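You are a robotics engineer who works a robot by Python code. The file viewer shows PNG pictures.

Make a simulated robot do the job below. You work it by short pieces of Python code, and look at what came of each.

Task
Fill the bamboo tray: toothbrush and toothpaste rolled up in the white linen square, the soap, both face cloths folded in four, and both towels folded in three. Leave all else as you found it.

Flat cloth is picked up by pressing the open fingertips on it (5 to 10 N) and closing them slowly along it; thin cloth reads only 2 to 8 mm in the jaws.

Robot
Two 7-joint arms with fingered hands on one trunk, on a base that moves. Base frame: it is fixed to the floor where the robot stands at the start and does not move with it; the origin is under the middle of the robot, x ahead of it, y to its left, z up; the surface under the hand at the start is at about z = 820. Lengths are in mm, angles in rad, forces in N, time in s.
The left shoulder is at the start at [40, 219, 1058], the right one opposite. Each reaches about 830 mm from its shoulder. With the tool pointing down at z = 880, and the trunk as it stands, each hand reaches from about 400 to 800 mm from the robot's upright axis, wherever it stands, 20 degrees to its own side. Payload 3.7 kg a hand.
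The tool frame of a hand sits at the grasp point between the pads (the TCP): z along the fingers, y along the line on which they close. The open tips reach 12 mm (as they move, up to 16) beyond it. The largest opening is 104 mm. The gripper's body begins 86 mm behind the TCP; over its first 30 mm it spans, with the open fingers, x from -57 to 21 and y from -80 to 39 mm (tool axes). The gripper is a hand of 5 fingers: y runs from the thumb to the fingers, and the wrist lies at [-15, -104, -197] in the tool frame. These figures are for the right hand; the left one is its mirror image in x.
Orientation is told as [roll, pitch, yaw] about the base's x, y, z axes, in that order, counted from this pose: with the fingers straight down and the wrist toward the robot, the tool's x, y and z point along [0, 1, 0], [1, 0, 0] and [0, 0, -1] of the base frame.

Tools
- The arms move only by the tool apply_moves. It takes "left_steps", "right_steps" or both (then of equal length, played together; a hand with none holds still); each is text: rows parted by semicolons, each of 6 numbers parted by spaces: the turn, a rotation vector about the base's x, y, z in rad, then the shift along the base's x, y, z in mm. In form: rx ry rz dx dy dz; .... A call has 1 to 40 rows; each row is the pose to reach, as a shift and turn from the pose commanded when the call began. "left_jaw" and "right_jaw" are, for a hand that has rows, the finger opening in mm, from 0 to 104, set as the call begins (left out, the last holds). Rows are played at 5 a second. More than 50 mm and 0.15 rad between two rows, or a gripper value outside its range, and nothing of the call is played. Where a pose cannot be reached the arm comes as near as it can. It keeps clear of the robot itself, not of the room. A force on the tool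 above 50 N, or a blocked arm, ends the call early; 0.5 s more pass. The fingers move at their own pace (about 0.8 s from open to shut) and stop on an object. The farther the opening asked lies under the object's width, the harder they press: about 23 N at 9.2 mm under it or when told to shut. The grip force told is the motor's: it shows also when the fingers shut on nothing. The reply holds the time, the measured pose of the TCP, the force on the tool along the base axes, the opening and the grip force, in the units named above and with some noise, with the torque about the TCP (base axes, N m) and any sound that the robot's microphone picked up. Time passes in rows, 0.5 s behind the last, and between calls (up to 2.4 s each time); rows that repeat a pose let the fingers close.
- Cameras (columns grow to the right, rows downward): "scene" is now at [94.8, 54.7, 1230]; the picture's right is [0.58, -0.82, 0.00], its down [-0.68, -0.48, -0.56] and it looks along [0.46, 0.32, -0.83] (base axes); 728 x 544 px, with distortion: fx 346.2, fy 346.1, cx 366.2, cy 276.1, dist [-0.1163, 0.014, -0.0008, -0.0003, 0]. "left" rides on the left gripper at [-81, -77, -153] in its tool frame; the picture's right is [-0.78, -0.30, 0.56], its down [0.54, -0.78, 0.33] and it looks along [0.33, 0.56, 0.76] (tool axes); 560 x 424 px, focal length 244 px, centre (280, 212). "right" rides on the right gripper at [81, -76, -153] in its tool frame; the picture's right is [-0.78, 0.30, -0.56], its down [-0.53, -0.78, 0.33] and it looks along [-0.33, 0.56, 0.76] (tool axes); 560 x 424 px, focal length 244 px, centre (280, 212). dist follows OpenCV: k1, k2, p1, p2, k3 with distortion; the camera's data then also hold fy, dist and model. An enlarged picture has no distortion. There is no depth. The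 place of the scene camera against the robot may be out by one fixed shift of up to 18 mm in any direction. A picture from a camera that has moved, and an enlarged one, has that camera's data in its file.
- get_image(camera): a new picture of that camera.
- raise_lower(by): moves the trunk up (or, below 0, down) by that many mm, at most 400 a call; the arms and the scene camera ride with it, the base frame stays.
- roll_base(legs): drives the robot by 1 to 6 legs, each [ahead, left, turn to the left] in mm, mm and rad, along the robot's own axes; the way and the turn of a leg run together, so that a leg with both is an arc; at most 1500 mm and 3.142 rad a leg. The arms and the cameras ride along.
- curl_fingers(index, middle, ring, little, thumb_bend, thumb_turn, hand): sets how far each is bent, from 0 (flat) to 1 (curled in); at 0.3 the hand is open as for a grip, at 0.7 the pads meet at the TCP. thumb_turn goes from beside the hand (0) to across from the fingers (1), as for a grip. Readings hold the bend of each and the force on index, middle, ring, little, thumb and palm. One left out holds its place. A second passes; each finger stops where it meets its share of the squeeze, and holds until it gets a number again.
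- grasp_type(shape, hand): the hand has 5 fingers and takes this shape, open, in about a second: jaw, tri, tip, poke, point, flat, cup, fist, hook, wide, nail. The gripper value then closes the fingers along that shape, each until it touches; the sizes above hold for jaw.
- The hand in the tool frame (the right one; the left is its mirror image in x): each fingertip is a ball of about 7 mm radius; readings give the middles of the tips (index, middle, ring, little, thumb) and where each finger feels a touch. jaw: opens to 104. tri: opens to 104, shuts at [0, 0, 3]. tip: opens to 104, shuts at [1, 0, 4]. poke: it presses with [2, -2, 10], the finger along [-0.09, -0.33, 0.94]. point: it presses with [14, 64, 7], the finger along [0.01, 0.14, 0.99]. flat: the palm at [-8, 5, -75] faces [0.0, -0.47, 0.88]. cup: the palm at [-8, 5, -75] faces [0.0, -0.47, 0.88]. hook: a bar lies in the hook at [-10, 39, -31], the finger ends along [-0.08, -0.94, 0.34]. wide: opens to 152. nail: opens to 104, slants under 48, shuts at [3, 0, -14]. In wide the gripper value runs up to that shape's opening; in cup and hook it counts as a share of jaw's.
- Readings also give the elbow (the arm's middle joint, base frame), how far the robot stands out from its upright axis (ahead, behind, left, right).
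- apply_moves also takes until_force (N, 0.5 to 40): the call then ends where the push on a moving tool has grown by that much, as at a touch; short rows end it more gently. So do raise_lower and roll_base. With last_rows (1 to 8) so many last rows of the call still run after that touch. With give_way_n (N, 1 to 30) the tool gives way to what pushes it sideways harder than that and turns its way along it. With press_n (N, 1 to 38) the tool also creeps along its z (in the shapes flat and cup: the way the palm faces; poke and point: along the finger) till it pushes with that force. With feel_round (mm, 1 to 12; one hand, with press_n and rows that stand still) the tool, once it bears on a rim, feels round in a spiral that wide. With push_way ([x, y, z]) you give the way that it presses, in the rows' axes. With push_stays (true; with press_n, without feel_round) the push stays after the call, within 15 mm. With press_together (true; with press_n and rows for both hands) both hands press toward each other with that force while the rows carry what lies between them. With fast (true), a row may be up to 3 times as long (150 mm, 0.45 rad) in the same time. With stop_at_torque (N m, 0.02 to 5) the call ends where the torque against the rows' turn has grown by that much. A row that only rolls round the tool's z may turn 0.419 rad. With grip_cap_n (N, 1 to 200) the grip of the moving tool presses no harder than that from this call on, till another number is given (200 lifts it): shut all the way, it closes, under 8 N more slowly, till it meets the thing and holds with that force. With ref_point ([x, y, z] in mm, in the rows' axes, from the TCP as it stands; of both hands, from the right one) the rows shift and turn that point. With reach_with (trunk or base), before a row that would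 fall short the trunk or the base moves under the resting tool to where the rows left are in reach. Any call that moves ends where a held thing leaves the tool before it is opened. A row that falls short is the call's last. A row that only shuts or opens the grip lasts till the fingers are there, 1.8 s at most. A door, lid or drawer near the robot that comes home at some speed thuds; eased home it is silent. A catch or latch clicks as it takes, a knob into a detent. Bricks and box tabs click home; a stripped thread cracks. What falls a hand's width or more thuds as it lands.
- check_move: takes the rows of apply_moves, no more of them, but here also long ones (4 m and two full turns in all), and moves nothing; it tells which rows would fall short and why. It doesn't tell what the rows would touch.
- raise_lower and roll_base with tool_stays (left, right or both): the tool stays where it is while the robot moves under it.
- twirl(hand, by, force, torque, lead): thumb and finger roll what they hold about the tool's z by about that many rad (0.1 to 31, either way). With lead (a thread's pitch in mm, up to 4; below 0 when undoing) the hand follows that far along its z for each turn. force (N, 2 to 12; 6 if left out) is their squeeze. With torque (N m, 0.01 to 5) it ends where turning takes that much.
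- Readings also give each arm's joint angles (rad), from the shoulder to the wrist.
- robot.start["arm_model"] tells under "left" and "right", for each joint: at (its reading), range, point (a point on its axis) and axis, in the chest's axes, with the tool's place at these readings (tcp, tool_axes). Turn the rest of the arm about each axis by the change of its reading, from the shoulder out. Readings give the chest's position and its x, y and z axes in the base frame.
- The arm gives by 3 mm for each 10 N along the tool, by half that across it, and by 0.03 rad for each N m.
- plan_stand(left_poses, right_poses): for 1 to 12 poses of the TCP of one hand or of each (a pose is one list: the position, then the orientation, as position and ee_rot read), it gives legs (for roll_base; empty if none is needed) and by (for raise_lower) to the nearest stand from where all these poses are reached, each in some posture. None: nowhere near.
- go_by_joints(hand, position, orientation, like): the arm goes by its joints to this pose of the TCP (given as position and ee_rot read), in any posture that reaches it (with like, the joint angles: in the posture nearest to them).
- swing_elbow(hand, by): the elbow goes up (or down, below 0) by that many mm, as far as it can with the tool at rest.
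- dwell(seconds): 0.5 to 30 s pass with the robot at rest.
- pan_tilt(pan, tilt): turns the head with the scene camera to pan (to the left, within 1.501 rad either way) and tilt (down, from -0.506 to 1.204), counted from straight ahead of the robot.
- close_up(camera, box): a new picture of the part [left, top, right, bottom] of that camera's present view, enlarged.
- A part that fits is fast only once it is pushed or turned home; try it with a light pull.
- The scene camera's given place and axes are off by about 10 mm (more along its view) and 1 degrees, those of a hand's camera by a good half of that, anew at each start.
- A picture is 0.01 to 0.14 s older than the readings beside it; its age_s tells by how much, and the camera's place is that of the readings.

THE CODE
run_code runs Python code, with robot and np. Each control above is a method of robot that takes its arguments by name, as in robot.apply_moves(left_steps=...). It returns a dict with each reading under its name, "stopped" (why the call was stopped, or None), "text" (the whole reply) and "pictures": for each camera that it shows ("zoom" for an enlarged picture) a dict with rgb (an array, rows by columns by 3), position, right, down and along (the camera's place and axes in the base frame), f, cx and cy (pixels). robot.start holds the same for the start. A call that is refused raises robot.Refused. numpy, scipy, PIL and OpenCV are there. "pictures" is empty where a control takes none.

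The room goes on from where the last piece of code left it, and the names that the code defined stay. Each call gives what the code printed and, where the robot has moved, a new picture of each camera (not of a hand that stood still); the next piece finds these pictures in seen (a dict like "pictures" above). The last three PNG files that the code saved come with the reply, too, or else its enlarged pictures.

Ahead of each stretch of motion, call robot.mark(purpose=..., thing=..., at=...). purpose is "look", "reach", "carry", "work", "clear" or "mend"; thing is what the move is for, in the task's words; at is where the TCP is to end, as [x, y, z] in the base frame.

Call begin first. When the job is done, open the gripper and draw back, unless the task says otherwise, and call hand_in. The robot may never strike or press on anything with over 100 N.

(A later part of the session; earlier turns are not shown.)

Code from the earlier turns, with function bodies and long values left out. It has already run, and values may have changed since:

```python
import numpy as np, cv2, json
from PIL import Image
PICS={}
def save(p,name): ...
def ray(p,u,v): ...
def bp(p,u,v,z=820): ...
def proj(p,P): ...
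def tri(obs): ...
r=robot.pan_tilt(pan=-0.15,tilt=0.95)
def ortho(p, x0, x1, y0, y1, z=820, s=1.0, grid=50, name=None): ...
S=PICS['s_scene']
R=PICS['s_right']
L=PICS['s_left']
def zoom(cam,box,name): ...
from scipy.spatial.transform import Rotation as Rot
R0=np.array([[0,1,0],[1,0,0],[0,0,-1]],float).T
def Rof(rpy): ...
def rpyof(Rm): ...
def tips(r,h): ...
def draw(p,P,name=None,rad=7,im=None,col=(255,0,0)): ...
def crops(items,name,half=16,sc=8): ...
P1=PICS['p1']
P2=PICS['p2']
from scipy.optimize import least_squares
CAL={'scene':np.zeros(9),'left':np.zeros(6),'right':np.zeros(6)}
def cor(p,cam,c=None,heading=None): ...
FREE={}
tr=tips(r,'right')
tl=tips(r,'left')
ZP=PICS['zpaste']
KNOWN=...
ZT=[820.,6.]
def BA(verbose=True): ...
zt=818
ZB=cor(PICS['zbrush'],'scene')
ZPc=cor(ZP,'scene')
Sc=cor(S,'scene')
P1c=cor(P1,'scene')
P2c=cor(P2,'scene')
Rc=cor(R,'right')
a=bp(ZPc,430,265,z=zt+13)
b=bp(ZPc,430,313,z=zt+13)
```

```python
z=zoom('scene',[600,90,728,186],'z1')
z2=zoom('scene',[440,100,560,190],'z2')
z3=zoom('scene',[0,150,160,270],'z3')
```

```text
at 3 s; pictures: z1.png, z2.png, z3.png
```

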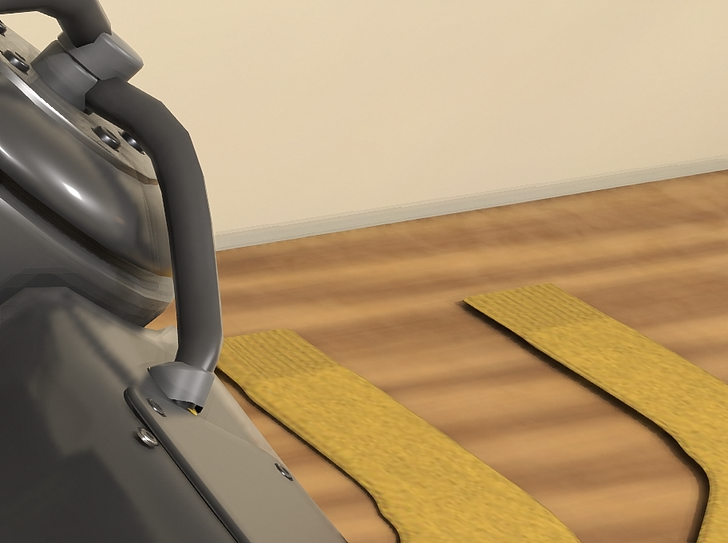

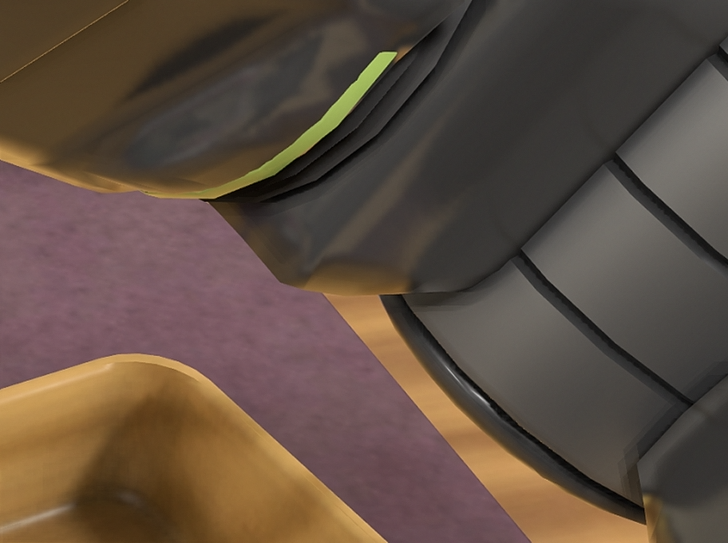

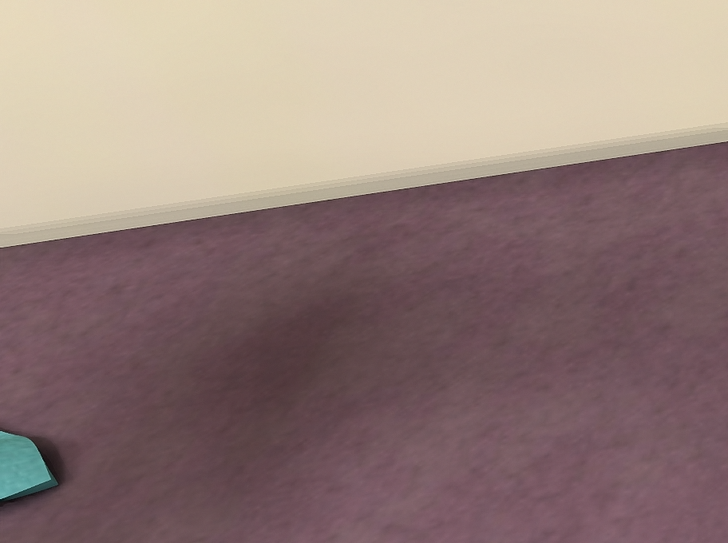

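```python
import matplotlib;matplotlib.use('Agg');import matplotlib.pyplot as plt
ZE=cor(z3,'scene')
for uv in [(0,247),(728,141)]: print(bp(ZE,*uv,z=zt))
a=bp(ZE,0,247,z=zt);b=bp(ZB,660,168,z=zt);d=(a-b)/np.linalg.norm(a-b);TH=np.arctan2(-d[0],d[1]);print('table heading %.4f'%TH)
EU=np.array([np.cos(TH),np.sin(TH),0]);EV=np.array([-np.sin(TH),np.cos(TH),0]);print('back u',a@EU,b@EU)
zr=cor(zoom('right',[110,0,250,106],'z1'),'right');zl=cor(zoom('left',[290,0,440,114],'z2'),'left')
fig,ax=plt.subplots(figsize=(11,6))
for nm,p,vs in [('scene',ZE,(200,300)),('right',zr,(100,200)),('left',zl,(200,330))]:
    us=np.arange(770,850,.5);vv=np.linspace(*vs,60)
    P=us[:,None,None]*EU+vv[None,:,None]*EV+[0,0,zt]
    q=proj(p,P.reshape(-1,3)).reshape(len(us),-1,2).astype(np.float32)
    g=cv2.remap(p['rgb'],q[...,0],q[...,1],cv2.INTER_LINEAR)[...,1].astype(float).mean(1)
    ax.plot(us,g/g[-10],label=nm);print(nm,(p['position'][2]-zt)/(795-p['position']@EU),q[0,0],q[-1,-1],q[0,-1],q[-1,0])
ax.legend();ax.grid();fig.savefig('pl.png')
```

```text
Traceback (most recent call last):
  File "code12", line 2, in <module>
    import matplotlib;matplotlib.use('Agg');import matplotlib.pyplot as plt
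    ^^^^^^^^^^^^^^^^^
ModuleNotFoundError: No module named 'matplotlib'
at 3 s; pictures: none, as the robot has not moved
```

```python
ZE=cor(z3,'scene')
for uv in [(0,247),(728,141)]: print(bp(ZE,*uv,z=zt))
a=bp(ZE,0,247,z=zt);b=bp(ZB,660,168,z=zt);d=(a-b)/np.linalg.norm(a-b);TH=np.arctan2(-d[0],d[1]);print('table heading %.4f'%TH)
EU=np.array([np.cos(TH),np.sin(TH),0]);EV=np.array([-np.sin(TH),np.cos(TH),0]);print('back u',a@EU,b@EU)
zr=cor(zoom('right',[110,0,250,106],'z1'),'right');zl=cor(zoom('left',[290,0,440,114],'z2'),'left')
for nm,p,vs in [('scene',ZE,(200,300)),('right',zr,(100,180)),('left',zl,(200,300))]:
    us=np.arange(780,830,1.);vv=np.linspace(*vs,60)
    P=us[:,None,None]*EU+vv[None,:,None]*EV+[0,0,zt]
    q=proj(p,P.reshape(-1,3)).reshape(len(us),-1,2).astype(np.float32)
    g=cv2.remap(p['rgb'],q[...,0],q[...,1],cv2.INTER_LINEAR)[...,1].astype(float).mean(1)
    print(nm,(795-p['position']@EU)/(p['position'][2]-zt),q[0,0],q[-1,-1],q[0,-1],q[-1,0]);print([(int(u),int(100*x/g[-3])) for u,x in zip(us,g)])
```

```text
[727.7 697.7 818. ]
[766.2 316.1 818. ]
table heading 0.1008
back u 794.2014153832839 794.201415383284
scene 1.6185996672483285 [791.2 145.3] [626.2 123.2] [613.6 171.5] [796.6  99. ]
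[(780, 41), (781, 41), (782, 41), (783, 41), (784, 41), (785, 41), (786, 41), (787, 40), (788, 40), (789, 40), (790, 39), (791, 38), (792, 39), (793, 33), (794, 47), (795, 83), (796, 86), (797, 84), (798, 86), (799, 85), (800, 85), (801, 86), (802, 86), (803, 86), (804, 87), (805, 85), (806, 86), (807, 91), (808, 92), (809, 91), (810, 90), (811, 94), (812, 96), (813, 95), (814, 95), (815, 100), (816, 102), (817, 101), (818, 101), (819, 101), (820, 101), (821, 101), (822, 101), (823, 101), (824, 101), (825, 100), (826, 100), (827, 100), (828, 99), (829, 99)]
right 1.3021977685240809 [446.1 336.5] [330.1 168.6] [286.7 219.4] [478.5 282.9]
[(780, 38), (781, 38), (782, 38), (783, 38), (784, 37), (785, 37), (786, 37), (787, 37), (788, 36), (789, 36), (790, 35), (791, 37), (792, 56), (793, 77), (794, 79), (795, 80), (796, 81), (797, 81), (798, 81), (799, 82), (800, 82), (801, 81), (802, 82), (803, 84), (804, 86), (805, 86), (806, 88), (807, 90), (808, 92), (809, 93), (810, 95), (811, 98), (812, 99), (813, 99), (814, 99), (815, 99), (816, 99), (817, 99), (818, 99), (819, 99), (820, 99), (821, 99), (822, 99), (823, 99), (824, 99), (825, 99), (826, 99), (827, 100), (828, 100), (829, 100)]
left 1.2204194156798631 [237. 278.] [ 53.  374.7] [ 90.7 413.9] [189.1 244.3]
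[(780, 38), (781, 38), (782, 38), (783, 38), (784, 38), (785, 38), (786, 38), (787, 38), (788, 38), (789, 37), (790, 37), (791, 37), (792, 35), (793, 47), (794, 80), (795, 84), (796, 83), (797, 82), (798, 81), (799, 82), (800, 82), (801, 82), (802, 82), (803, 82), (804, 82), (805, 82), (806, 82), (807, 82), (808, 87), (809, 93), (810, 94), (811, 94), (812, 93), (813, 93), (814, 94), (815, 98), (816, 99), (817, 99), (818, 99), (819, 99), (820, 99), (821, 99), (822, 99), (823, 99), (824, 99), (825, 99), (826, 99), (827, 100), (828, 100), (829, 100)]
at 3 s; pictures: z1.png, z2.png
```

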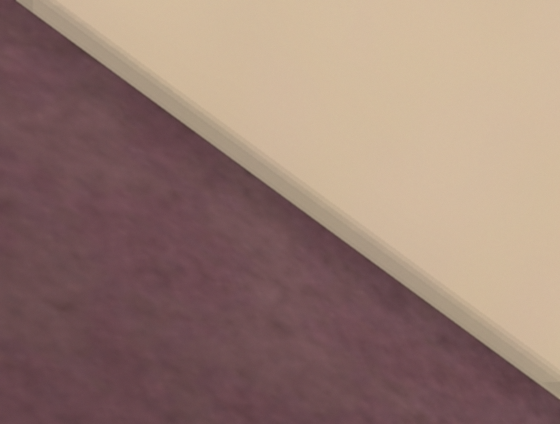

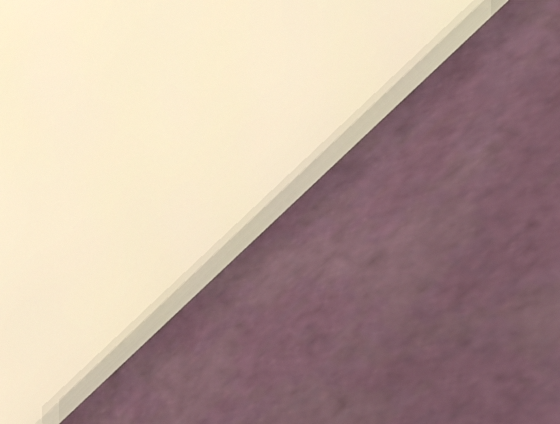

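```python
def UV(P): P=np.asarray(P);return np.array([P@EU,P@EV,P[...,2]]).T
def XY(u,v,z): return u*EU+v*EV+np.array([0,0,z])
Image.fromarray(cv2.resize(P1['rgb'][0:240,160:460],None,fx=4,fy=4,interpolation=cv2.INTER_CUBIC)).save('c1.png')
for uv in [(40,228),(130,205),(218,187)]: print('floor',UV(bp(P1c,*uv,z=0)))
vw=UV(bp(P1c,218,187,z=0))[1]
for uv in [(286.5,2),(289,40),(293,75)]:
    o,d=ray(P1c,*uv);t=(vw-o@EV)/(d@EV);print('corner',UV(o+t*d))
print('table corner',UV(bp(P1c,406.5,141.5,z=zt)))
```

```text
floor [-1414.   3074.3     0. ]
floor [-696.2 3095.7    0. ]
floor [  29.3 3072.4    0. ]
corner [ 799.  3072.4 1307.7]
corner [ 790.1 3072.4 1055.2]
corner [ 793.4 3072.4  804.7]
table corner [ 771.7 1250.   818. ]
at 3 s; pictures: c1.png
```

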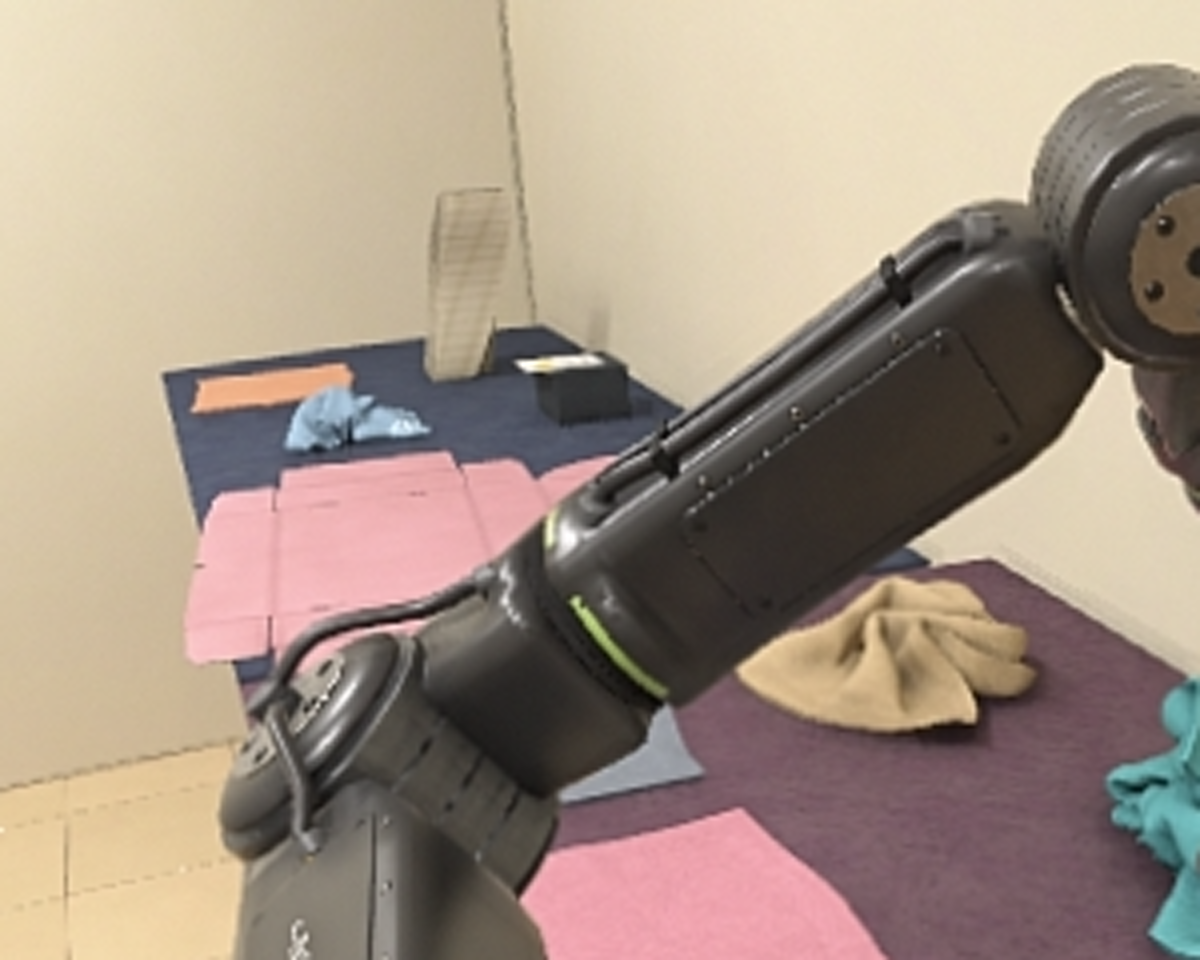

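```python
im=P1['rgb'].astype(float);g=im[...,1]
pts=[]
for u in list(range(412,440,3))+list(range(560,725,6)):
    v0=int(140+(u-406)*(355-140)/(728-406));col=g[v0-18:v0+14,u]
    dd=np.diff(col);i=np.argmin(dd);w=-dd[i-1:i+2].clip(None,0);pts.append((u,v0-18+i+.5+(w@[-1,0,1])/w.sum()))
B=np.array([UV(bp(P1c,u,v,z=zt)) for u,v in pts]);c=np.polyfit(B[:,1],B[:,0],1);print(B[::3,:2].T,c*[1000,1],np.std(B[:,0]-np.polyval(c,B[:,1])))
us=[]
for v in range(2,76,4):
    row=g[v,280:299];i=np.argmin(row);w=(np.minimum(row[i-3],row[i+3])-row[i-2:i+3]).clip(0);u=280+i+(w@np.arange(-2,3))/w.sum()
    o,d=ray(P1c,u,v);t=(3080-o@EV)/(d@EV);us.append(UV(o+t*d)[0])
print(np.array(us),'edge extrapolated',np.polyval(c,3080))
for uv in [(160+540/4-.4,326/4-.4),(160+684/4-.4,410/4-.4),(160+912/4-.4,547/4-.4),(160+930/4-.4,560/4-.4)]: print('blue back',UV(bp(P1c,*uv,z=zt)))
```

```text
[[ 789.   791.1  791.4  791.5  794.6  795.   794.9  793.8  795.4  795.2  795.4  796.   795.6]
 [1237.4 1174.9 1113.7 1056.2  488.2  435.4  385.5  337.8  294.4  251.9  211.5  172.9  135.2]] [ -5.2 796.5] 0.4703869931432428
[788.6 789.5 788.4 790.2 787.3 788.4 790.2 788.7 790.3 787.6 788.1 789.1 788.8 791.4 788.7 740.1 787.5 789.3 788.5] edge extrapolated 780.5465553258402
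blue back [ 716.  2721.8  818. ]
blue back [ 724.7 1991.5  818. ]
blue back [ 733.3 1335.2  818. ]
blue back [ 731.  1292.2  818. ]
at 3 s; pictures: none, as the robot has not moved
```

```python
from scipy.interpolate import PchipInterpolator
CMD={}
def sync(r,hands=('left','right')):
    for h in hands: CMD[h]=(np.array(r[h+'_position'],float),Rof(r[h+'_ee_rot']))
sync(r);LAST=r
def ori(yaw=0,fwd=0,side=0):
    # fwd>0: fingers point away from the wrist side (tilt about tool x); side: tilt about closing axis (fingers to the left >0)
    return Rot.from_euler('z',yaw).as_matrix()@Rot.from_euler('y',-fwd).as_matrix()@Rot.from_euler('x',side).as_matrix()@R0
def plan(paths,step=40,rstep=0.13,ease=True,n=None):
    # paths: {hand:[(pos,R),...]} same count for both; smooth curve through the waypoints
    hs=list(paths);m=len(paths[hs[0]])
    W={}
    for h in hs:
        p0,Rs=CMD[h];w=[np.zeros(6)]
        for p,Rm in paths[h]:
            if p is None: w.append(w[-1].copy());continue
            w.append(np.r_[Rot.from_matrix(Rm@Rs.T).as_rotvec() if Rm is not None else w[-1][:3],np.array(p,float)-p0])
        W[h]=np.array(w)
    st=np.broadcast_to(step,(m,))
    seg=np.max([np.maximum(np.linalg.norm(np.diff(W[h][:,3:],axis=0),axis=1)/st,np.linalg.norm(np.diff(W[h][:,:3],axis=0),axis=1)/rstep) for h in hs],0)+1e-3
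    t=np.r_[0,np.cumsum(seg)]
    F={h:PchipInterpolator(t,W[h]) for h in hs}
    N=n or max(1,int(np.ceil(t[-1]))+(1 if ease and t[-1]>1.5 else 0))
    while True:
        k=np.arange(1,N+1,dtype=float)
        if ease and N>2:
            v=np.ones(N);v[0]=v[-1]=.5;s=np.cumsum(v)/v.sum()
        else: s=k/N
        rows={h:F[h](s*t[-1]) for h in hs}
        ok=True
        for h in hs:
            a=np.vstack([np.zeros(6),rows[h]]);q=Rot.from_rotvec(a[:,:3])
            if np.linalg.norm(np.diff(a[:,3:],axis=0),axis=1).max()>49 or (q[1:]*q[:-1].inv()).magnitude().max()>0.148: ok=False
        if ok: return rows
        N+=1
def txt(rows): return '; '.join(' '.join(('%.4f'%x if i<3 else '%.2f'%x) for i,x in enumerate(w)) for w in rows)
def brief(r,hands=('left','right')):
    print('t',r['clock'],'stopped:',r['stopped'])
    for h in hands:
        print(' ',h,'uvz',UV(np.array(r[h+'_position'])),'rpy',np.round(r[h+'_ee_rot'],3).tolist(),'F',r[h+'_ft_force'],'open',r[h+'_opening'],'grip',r[h+'_gripper_force'],'ff',r[h+'_finger forces'])
    known=('clock','left_','right_','trunk','robot x','stands','chest','head')
    for l in r['text'].split('\n'):
        if l and (not l.startswith(known) or 'touch' in l): print('  >',l)
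def play(rows,jaw={},hold=0,quiet=False,**kw):
    global LAST
    hs=list(rows)
    if hold: rows={h:np.vstack([rows[h]]+[rows[h][-1:]]*hold) for h in hs}
    a={h+'_steps':txt(rows[h]) for h in hs};a.update({h+'_jaw':float(j) for h,j in jaw.items()})
    r=robot.apply_moves(**a,**kw);LAST=r
    for h in hs:
        p0,Rs=CMD[h];w=rows[h][-1];CMD[h]=(p0+w[3:],Rot.from_rotvec(w[:3]).as_matrix()@Rs)
        err=np.linalg.norm(CMD[h][0]-r[h+'_position'])
        if r['stopped'] or 'press_n' in kw or err>6 or 'ref_point' in kw:
            if not r['stopped'] and 'press_n' not in kw: print('  !!',h,'off by',np.array(r[h+'_position'])-CMD[h][0])
            sync(r,[h])
    if not quiet or r['stopped']: brief(r,hs)
    return r
def move(left=None,right=None,jaw={},step=40,rstep=0.13,ease=True,n=None,**kw):
    paths={h:w for h,w in(('left',left),('right',right)) if w}
    return play(plan(paths,step,rstep,ease,n),jaw,**kw)
def check(left=None,right=None,step=40,rstep=.13):
    paths={h:w for h,w in(('left',left),('right',right)) if w}
    rows=plan(paths,step,rstep);c=robot.check_move(**{h+'_steps':txt(rows[h]) for h in rows});print(len(rows[list(rows)[0]]),'rows:',c['text'])
def pic(cam,name=None):
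    p=robot.get_image(camera=cam)['pictures'][cam];p['heading']=LAST['robot x, y, heading'][2]
    if name: PICS[name]=p
    return cor(p,cam)
def zoomc(cam,box,name):
    z=zoom(cam,[int(b) for b in box],name);z['heading']=LAST['robot x, y, heading'][2];return cor(z,cam)
def zoomat(cam,P,half,name,p=None):
    p=p or pic(cam);u,v=proj(p,P)[0];H,W=p['rgb'].shape[:2];hv=half*H/W
    u=np.clip(u,half,W-half);v=np.clip(v,hv,H-hv)
    return zoomc(cam,[u-half,v-hv,u+half,v+hv],name)
for uv in [(530,492),(630,449)]: print('front edge',UV(bp(P2c,*uv,z=zt)))
Rb=ori(0.159,0.14);Rp=ori(-0.19,0)
check(right=[([700,-110,940],Rb),([765,-142,880],Rb),([780,-140,829],Rb)])
check(left=[([560,200,980],Rp),([673,55,890],Rp),([673,55,830],Rp)])
check(right=[([700,-110,940],Rb),([765,-142,880],Rb),([780,-140,829],Rb)],left=[([560,200,980],Rp),([673,55,890],Rp),([673,55,830],Rp)])
```

```text
front edge [  75.6 -207.4  818. ]
front edge [  75.8 -349.5  818. ]
13 rows: right hand would fall short: row 13 (row 13: joint 4 at its end (1 is at the shoulder); short by 10.0 mm and 0.0 rad; no clear posture reaches the last pose from here; it does with the base 100.0 mm ahead and 0.0 to the left; it does with the tool turned by [0.087, -0.524, 0.0] rad about the base axes; with reach_with the robot looks for a place from which the rows are in reach)
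right fingertips at the last pose, as now bent (base frame): [[836.0, -126.0, 836.0], [839.0, -142.0, 835.0], [842.0, -159.0, 839.0], [839.0, -175.0, 857.0], [722.0, -150.0, 820.0]]
16 rows: every row is in reach
left fingertips at the last pose, as now bent (base frame): [[728.0, 38.0, 828.0], [732.0, 54.0, 827.0], [736.0, 71.0, 831.0], [736.0, 86.0, 850.0], [614.0, 66.0, 829.0]]
17 rows: right hand would fall short: row 17 (row 17: the arm is stretched; short by 10.0 mm and 0.0 rad; no clear posture reaches the last pose from here; it does with the base 100.0 mm ahead and 0.0 to the left; it does with the tool turned by [0.087, -0.524, 0.0] rad about the base axes; with reach_with the robot looks for a place from which the rows are in reach)
left fingertips at the last pose, as now bent (base frame): [[728.0, 38.0, 828.0], [732.0, 54.0, 827.0], [736.0, 71.0, 831.0], [736.0, 86.0, 850.0], [614.0, 66.0, 829.0]]
right fingertips at the last pose, as now bent (base frame): [[836.0, -126.0, 836.0], [839.0, -142.0, 835.0], [842.0, -159.0, 839.0], [839.0, -175.0, 857.0], [722.0, -150.0, 820.0]]
at 3 s; pictures: scene
```

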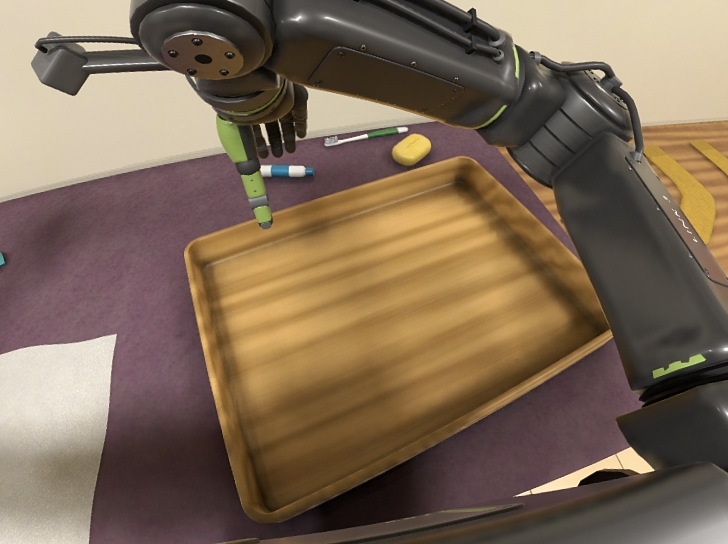

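```python
def roll(legs,**kw):
    global LAST
    r=robot.roll_base(legs=legs,**kw);LAST=r;sync(r);print('base',r['robot x, y, heading'],r['stopped']);return r
robot.mark(purpose='reach',thing='toothbrush and toothpaste',at=[780,-140,829])
r=roll([[0,0,0.12]]);brief(r)
check(right=[([680,-100,940],Rb),([750,-145,885],Rb),([780,-140,829],Rb)],left=[([560,220,980],Rp),([660,100,900],Rp),([673,55,830],Rp)])
```

```text
base [-0.7, -0.3, 0.123] None
t 4.5 stopped: None
  left uvz [ 383.2  464.3 1026.4] rpy [-0.001, 0.001, 0.121] F [0.6, 0.7, -0.3] open 103.7 grip 0.0 ff [0.1, 0.0, 0.1, 0.1, 0.0, 0.1]
  right uvz [ 423.3   52.  1003. ] rpy [-0.001, 0.001, 0.121] F [-0.2, -0.1, 0.9] open 103.6 grip 0.1 ff [0.1, 0.0, 0.0, 0.1, 0.0, 0.0]
17 rows: every row is in reach
left fingertips at the last pose, as now bent (base frame): [[728.0, 37.0, 828.0], [732.0, 53.0, 827.0], [737.0, 70.0, 831.0], [737.0, 85.0, 850.0], [615.0, 65.0, 829.0]]
right fingertips at the last pose, as now bent (base frame): [[835.0, -126.0, 835.0], [839.0, -143.0, 835.0], [841.0, -160.0, 838.0], [839.0, -175.0, 857.0], [722.0, -151.0, 820.0]]
at 4 s; pictures: scene, right, left
```

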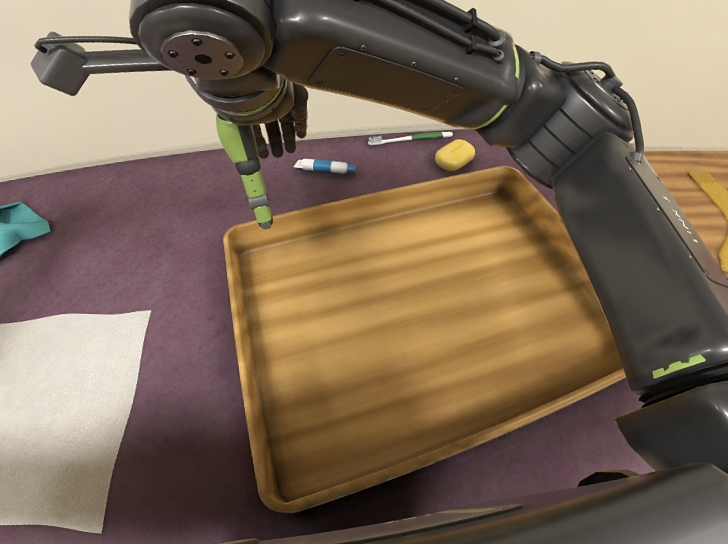

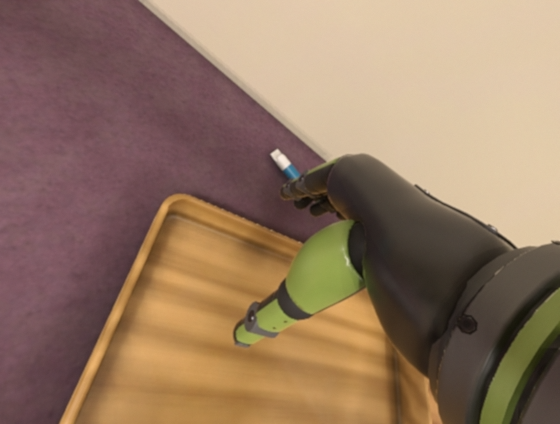

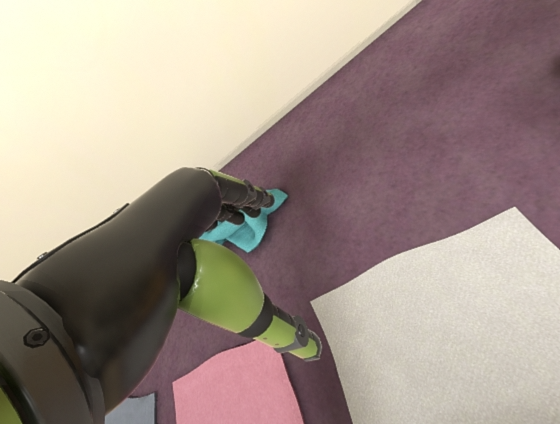

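```python
def keep(name):
    out={}
    for k,p in seen.items():
        if k in('scene','left','right'):
            p['heading']=LAST['robot x, y, heading'][2];PICS[name+'_'+k]=p;out[k]=cor(p,k)
    return out
A=keep('a')
r=move(right=[([640,-80,965],ori(.15,.1)),([750,-145,880],Rb)],left=[([540,250,985],ori(-.05,0)),([660,90,895],Rp)],jaw={'right':30,'left':50})
print(r['right_fingertips'],r['left_fingertips'])
zR=zoomat('right',[780,-125,823],110,'z1');zL=zoomat('left',[675,55,830],110,'z2');zS=zoomat('scene',[770,-130,850],70,'z3')
```

```text
t 9.5 stopped: None
  left uvz [665.8  21.3 895.2] rpy [0.0, 0.0, -0.189] F [0.7, -0.4, -0.8] open 50.1 grip 0.0 ff [0.0, 0.0, 0.0, 0.0, 0.0, 0.0]
  right uvz [ 730.8 -221.2  881.5] rpy [-0.002, -0.14, 0.162] F [-0.2, 0.7, 0.4] open 30.7 grip 0.0 ff [0.0, 0.0, 0.1, 0.0, 0.0, 0.1]
  > left joints allow a turn about the tool's z of: [0.873, -1.047]
  > right joints allow a turn about the tool's z of: [1.222, -0.698]
[[5.4, 22.0, 4.3], [-11.1, 22.9, 3.5], [-26.9, 23.5, 0.5], [-42.3, 25.1, -12.0], [0.0, -23.2, 2.9]] [[-5.2, 32.4, 3.7], [11.2, 31.7, 3.2], [27.7, 32.8, -0.1], [41.1, 35.5, -12.2], [0.2, -32.8, 3.4]]
at 9 s; pictures: scene, right, left, z1.png, z2.png, z3.png
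```

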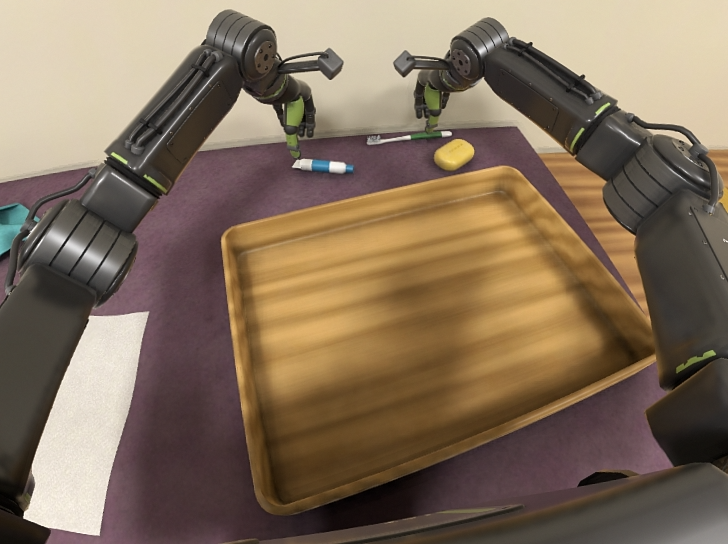

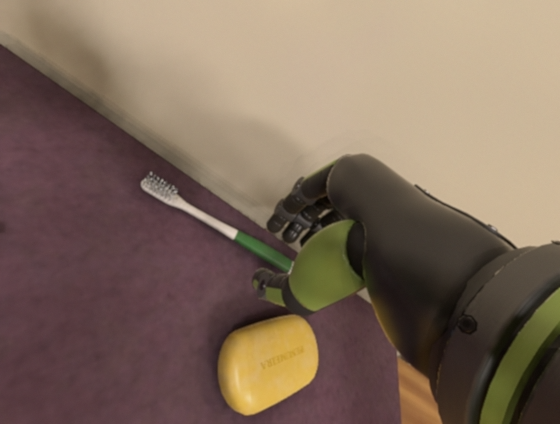

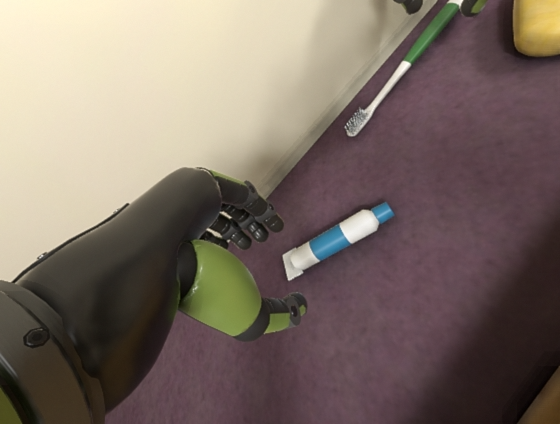

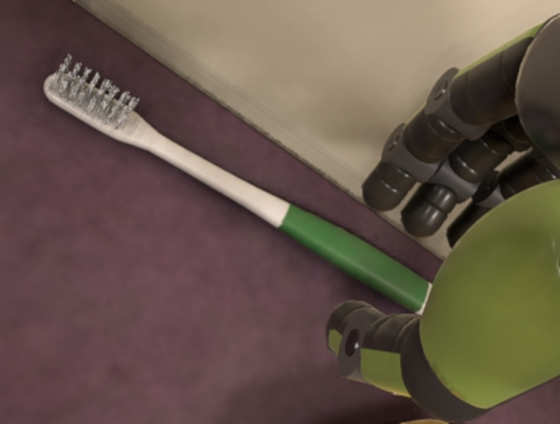

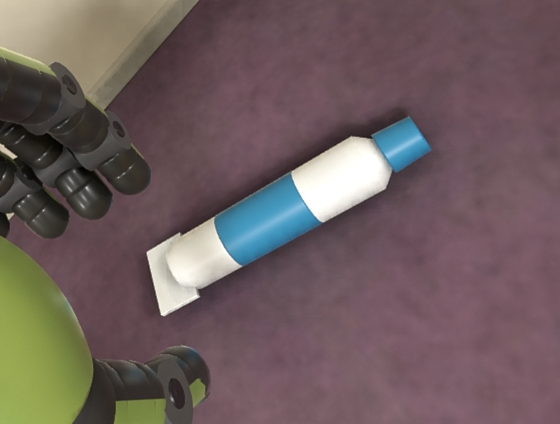

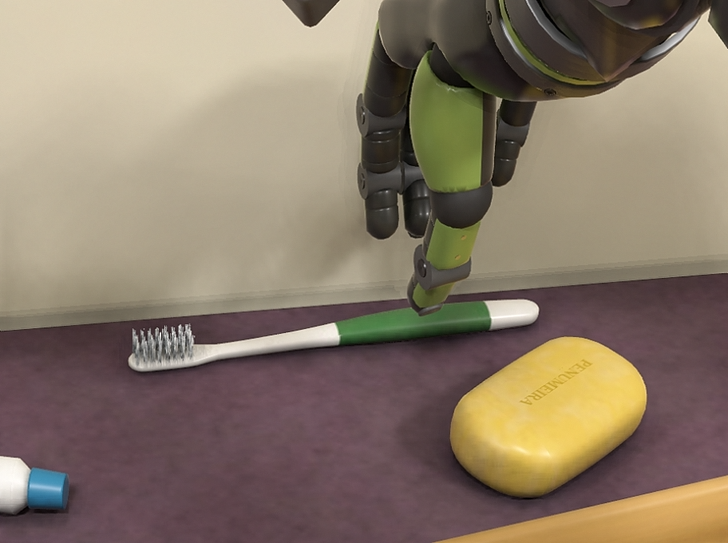

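```python
B=keep('b');tr=tips(LAST,'right');tl=tips(LAST,'left')
a,b,c=zR['raw'],zL['raw'],zS['raw']
KNOWN+=[('right',a,383,190,tr[0],.8),('right',a,423,216,tr[1],.8),('right',a,349,324,tr[4],1.5),('left',b,128,172,tl[0],.8),('left',b,89,198,tl[1],.8),('left',b,47,217,tl[2],.8),('left',b,187,370,tl[4],1.5),('scene',c,382,222,tr[0],.8),('scene',c,418,221,tr[1],1),('scene',c,427,293,tr[4],1.5)]
FREE['brushtip']['obs']+=[('right',a,45,85),('scene',c,128,362),('left',PICS['b_left'],348.5,137)]
FREE['gs']=dict(obs=[('right',a,285,215),('scene',c,338,334),('left',PICS['b_left'],406,63),('scene',PICS['zbrush'],326,247)],z=(5.5,2))
FREE['ge']=dict(obs=[('right',a,427,296),('scene',c,488,316),('scene',PICS['zbrush'],475,219)],z=(5.5,2))
FREE['cap']['obs']+=[('left',b,421,133),('scene',c,66,490)]
FREE['tailN']['obs']+=[('left',b,162,315)];FREE['tailF']['obs']+=[('left',b,146,251)]
BA()
zR=cor(zR,'right');zL=cor(zL,'left');zS=cor(zS,'scene')
Rt=Rof(LAST['right_ee_rot']);pt=np.array(LAST['right_position'])
for n,o in [('DIP',[(zR,398,141),(zS,361,180)]),('PIP',[(zR,445,83),(zS,360,113)])]:
    X,e=tri(o);print(n,(X-pt)@Rt,e)
for uv in [(228,240),(304,198)]: print('band',bp(zL,*uv,z=FREE['cap']['X'][2]))
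print('dia',np.linalg.norm(ray(zL,291,173)[1]-ray(zL,320,222)[1])*np.linalg.norm(bp(zL,304,198,z=830)-zL['position']))
print('gw',np.linalg.norm(ray(zR,290,203)[1]-ray(zR,279,227)[1])*np.linalg.norm(FREE['gs']['X']-zR['position']),np.linalg.norm(ray(zR,362,241)[1]-ray(zR,346,272)[1])*np.linalg.norm((FREE['gs']['X']+FREE['ge']['X'])/2-zR['position']))
print('edge',UV(bp(zR,200,87,z=818)),UV(bp(zS,600,286,z=818)))
```

```text
scene [  7.   -2.8 -12.9] [0.44, 0.11, 0.15] [ 3.6 -0.2 -2.4]
left [-0.  -0.7  0.7] [0.25, -0.03, -0.08] []
right [ 3.3  5.  -1.1] [-0.18, 0.36, 0.64] []
zt 819.1192077632609 cost 30.53610350303333
linR [364.4 301.  820.9]
linL [338.9 581.5 821.1]
pinkR [315.8 656.7 823.5]
teal [533.8 567.3 826. ]
tailN [671.2 115.7 834. ]
tailF [700.9 109.3 830.5]
cap [662.5  -2.1 832.5]
brushtip [762.3 -31.3 823.5]
gs [ 779.8 -125.9  824.4]
ge [ 791.9 -196.1  824.5]
[('K', 'scene', [-0.5, -1.9]), ('K', 'scene', [1.8, -1.7]), ('K', 'left', [-0.6, -3.9]), ('K', 'right', [1.1, 1.4]), ('K', 'left', [-1.8, 1.1]), ('K', 'scene', [0.9, -1.9]), ('tailN', 'right', [1.4, 0.2]), ('brushtip', 'right', [-0.8, -2.0]), ('brushtip', 'left', [1.1, -1.8])]
DIP [ 13.7  31.6 -10.1] [np.float64(0.7444967433121183), np.float64(0.744496743312099)]
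PIP [ 15.6  41.2 -33. ] [np.float64(0.26196880238242043), np.float64(0.26196880238223913)]
band [678.8  76.9 832.5]
band [671.5  43.7 832.5]
dia 20.96277933249867
gw 10.189972788714815 14.117935704978551
edge [ 796.6 -149.6  818. ] [ 795.3 -337.   818. ]
at 9 s; pictures: none, as the robot has not moved
```

```python
def wall(p,U,v0=-280,v1=60,z0=822,z1=1000,s=2):
    zz,vv=np.mgrid[z1:z0:-1/s,v1:v0:-1/s]
    P=U*EU+vv[...,None]*EV+zz[...,None]*np.array([0,0,1.])
    q=proj(p,P.reshape(-1,3)).reshape(*vv.shape,2).astype(np.float32)
    g=cv2.remap(p['rgb'],q[...,0],q[...,1],cv2.INTER_LINEAR)
    return g
Bc={k:cor(v,k) for k,v in B.items()}
zS2=zoomc('scene',[320,40,470,152],'z1')
ims=[]
for p in (zS2,Bc['right'],Bc['left']):
    g=wall(p,805)[...,1].astype(float);m=np.percentile(g[g>90],90);ims.append(np.clip((g/m-.6)/.45*255,0,255).astype(np.uint8))
Image.fromarray(np.vstack(ims)).save('c1.png')
```

```text
at 9 s; pictures: z1.png, c1.png
```

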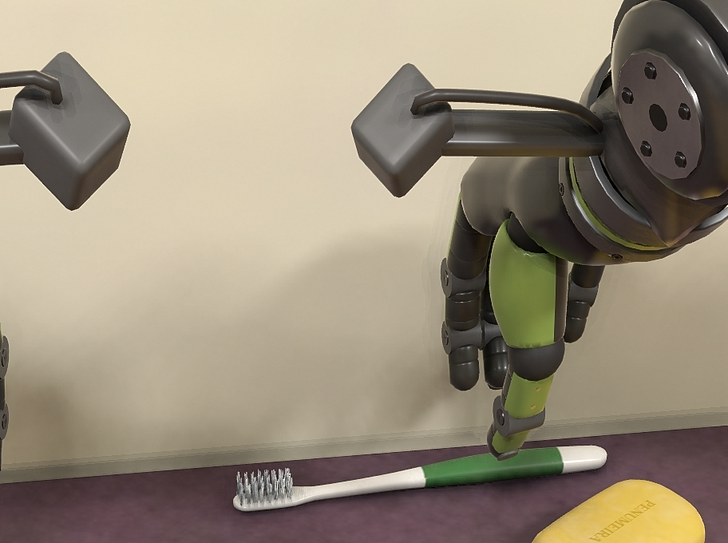

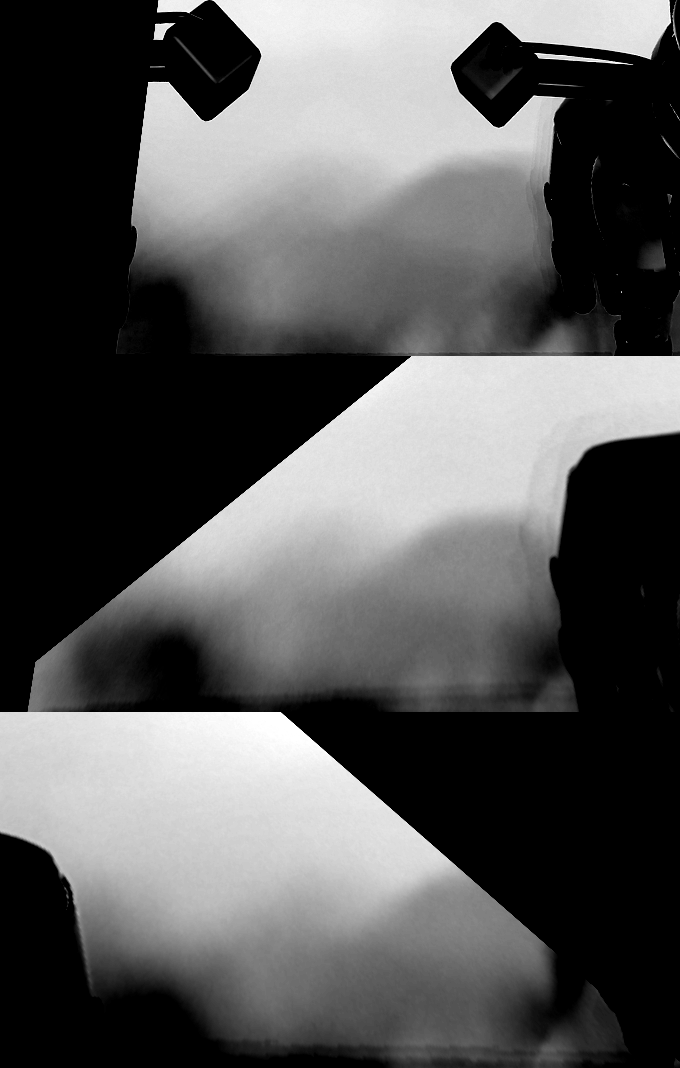

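```python
from scipy.ndimage import gaussian_filter as gf
for U in range(790,835,3):
    G=[]
    for p in (zS2,Bc['right'],Bc['left']):
        g=np.log(wall(p,U,v0=-165,v1=-12,z0=838,z1=890,s=1)[...,1].astype(float)+1)
        g=gf(g,2)-gf(g,14);G.append((g-g.mean())/g.std())
    print(U,'%.3f %.3f %.3f'%((G[0]*G[1]).mean(),(G[0]*G[2]).mean(),(G[1]*G[2]).mean()))
```

```text
790 0.596 0.816 0.712
793 0.649 0.888 0.691
796 0.714 0.923 0.706
799 0.787 0.942 0.749
802 0.857 0.960 0.836
805 0.915 0.961 0.888
808 0.957 0.957 0.928
811 0.977 0.954 0.958
814 0.977 0.950 0.977
817 0.964 0.948 0.984
820 0.949 0.949 0.982
823 0.932 0.948 0.972
826 0.889 0.946 0.928
829 0.739 0.941 0.772
832 0.664 0.934 0.694
at 9 s; pictures: none, as the robot has not moved
```

```python
zt=819
Rb=ori(0.175,0.11);Rp=ori(-0.2,0)
robot.mark(purpose='reach',thing='toothbrush and toothpaste',at=[780,-139,831])
r=move(right=[([776,-140,852],Rb),([779.7,-139,842],Rb),([779.7,-139,829.5],Rb)],left=[([672,56,862],Rp),([673.5,52,848],Rp),([673.5,52,832.5],Rp)],jaw={'right':26},step=[20,8,4],until_force=3)
brief(r,['left'])
zR=zoomat('right',[780,-135,823],70,'z1');zL=zoomat('left',[675,52,830],90,'z2')
```

```text
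t 12.5 stopped: stopped in row 5 (right hand): the force on the tool changed by as much as was asked; the commanded pose now lies on the row's line, as far along as the tool got
  left uvz [674.6 -15.1 859.3] rpy [0.0, 0.0, -0.2] F [-0.5, 0.0, 0.5] open 50.1 grip 0.1 ff [0.0, 0.1, 0.1, 0.1, 0.1, 0.1]
  right uvz [ 759.8 -218.5  849.3] rpy [0.001, -0.114, 0.171] F [-0.9, -0.8, 0.3] open 26.2 grip 0.0 ff [0.1, 0.9, 0.0, 0.0, 0.0, 0.0]
  > right_touch: [-, [-12.0, 54.6, -31.2], -, -, -]
  > left joints allow a turn about the tool's z of: [0.698, -0.873]
  > right joints allow a turn about the tool's z of: [0.873, -0.349]
  > stopped in row 5 (right hand): the force on the tool changed by as much as was asked; the commanded pose now lies on the row's line, as far along as the tool got
t 12.5 stopped: stopped in row 5 (right hand): the force on the tool changed by as much as was asked; the commanded pose now lies on the row's line, as far along as the tool got
  left uvz [674.6 -15.1 859.3] rpy [0.0, 0.0, -0.2] F [-0.5, 0.0, 0.5] open 50.1 grip 0.1 ff [0.0, 0.1, 0.1, 0.1, 0.1, 0.1]
  > right_touch: [-, [-12.0, 54.6, -31.2], -, -, -]
  > left joints allow a turn about the tool's z of: [0.698, -0.873]
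  > right joints allow a turn about the tool's z of: [0.873, -0.349]
  > stopped in row 5 (right hand): the force on the tool changed by as much as was asked; the commanded pose now lies on the row's line, as far along as the tool got
at 12 s; pictures: scene, right, left, z1.png, z2.png
```

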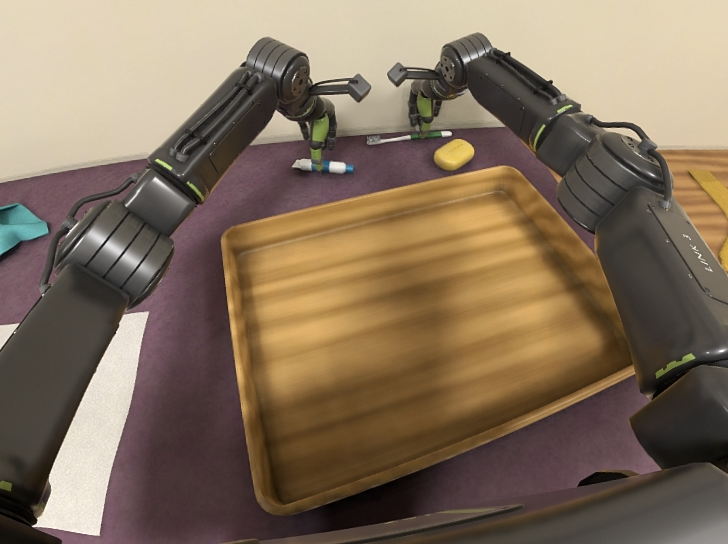

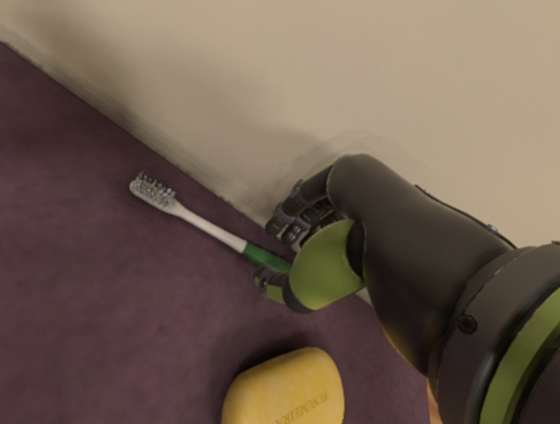

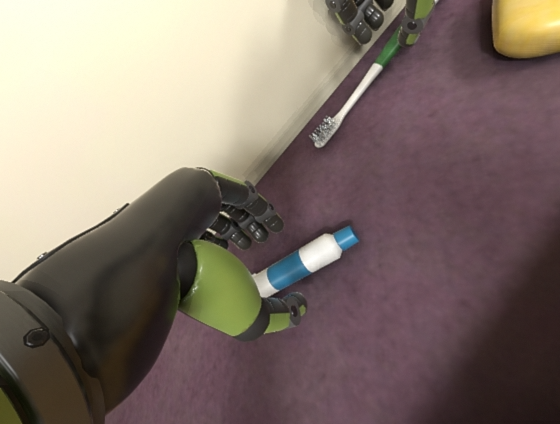

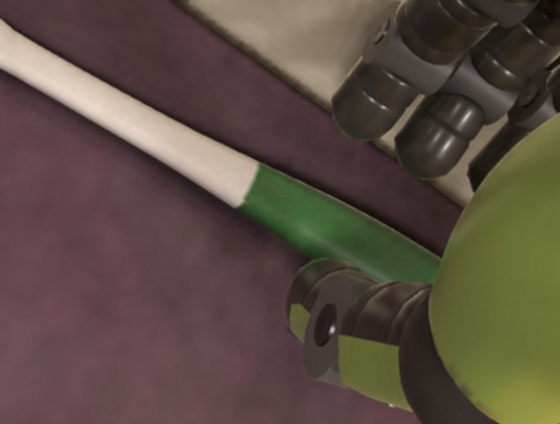

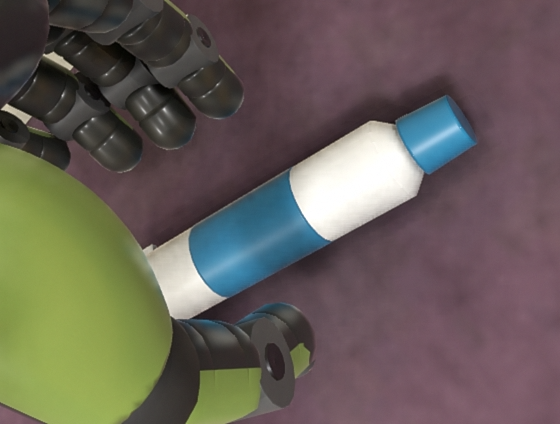

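```python
Rb=ori(0.175,0.15)
r=move(right=[(XY(759.3,-218,843),Rb),(XY(759.3,-218,830),Rb)],left=[([673.5,52,846],Rp),([673.5,52,832.5],Rp)],step=[7,5],until_force=3)
zR=zoomat('right',[780,-135,823],70,'z1');zL=zoomat('left',[675,52,830],90,'z2')
```

```text
t 14.4 stopped: stopped in row 6 (right hand): the force on the tool changed by as much as was asked; the commanded pose now lies on the row's line, as far along as the tool got
  left uvz [674.3 -16.1 834.1] rpy [0.0, 0.0, -0.2] F [-0.5, 0.1, -0.1] open 50.1 grip 0.1 ff [0.0, 0.0, 0.0, 0.0, 0.1, 0.1]
  right uvz [ 758.2 -217.7  835.7] rpy [-0.002, -0.144, 0.179] F [0.4, 0.6, 2.0] open 23.7 grip 0.1 ff [0.0, 0.0, 0.1, 0.0, 2.5, 0.0]
  > right_touch: [-, -, -, -, [3.0, -23.6, 12.2]]
  > left joints allow a turn about the tool's z of: [0.698, -0.873]
  > right joints allow a turn about the tool's z of: [0.873, -0.349]
  > stopped in row 6 (right hand): the force on the tool changed by as much as was asked; the commanded pose now lies on the row's line, as far along as the tool got
at 14 s; pictures: scene, right, left, z1.png, z2.png
```

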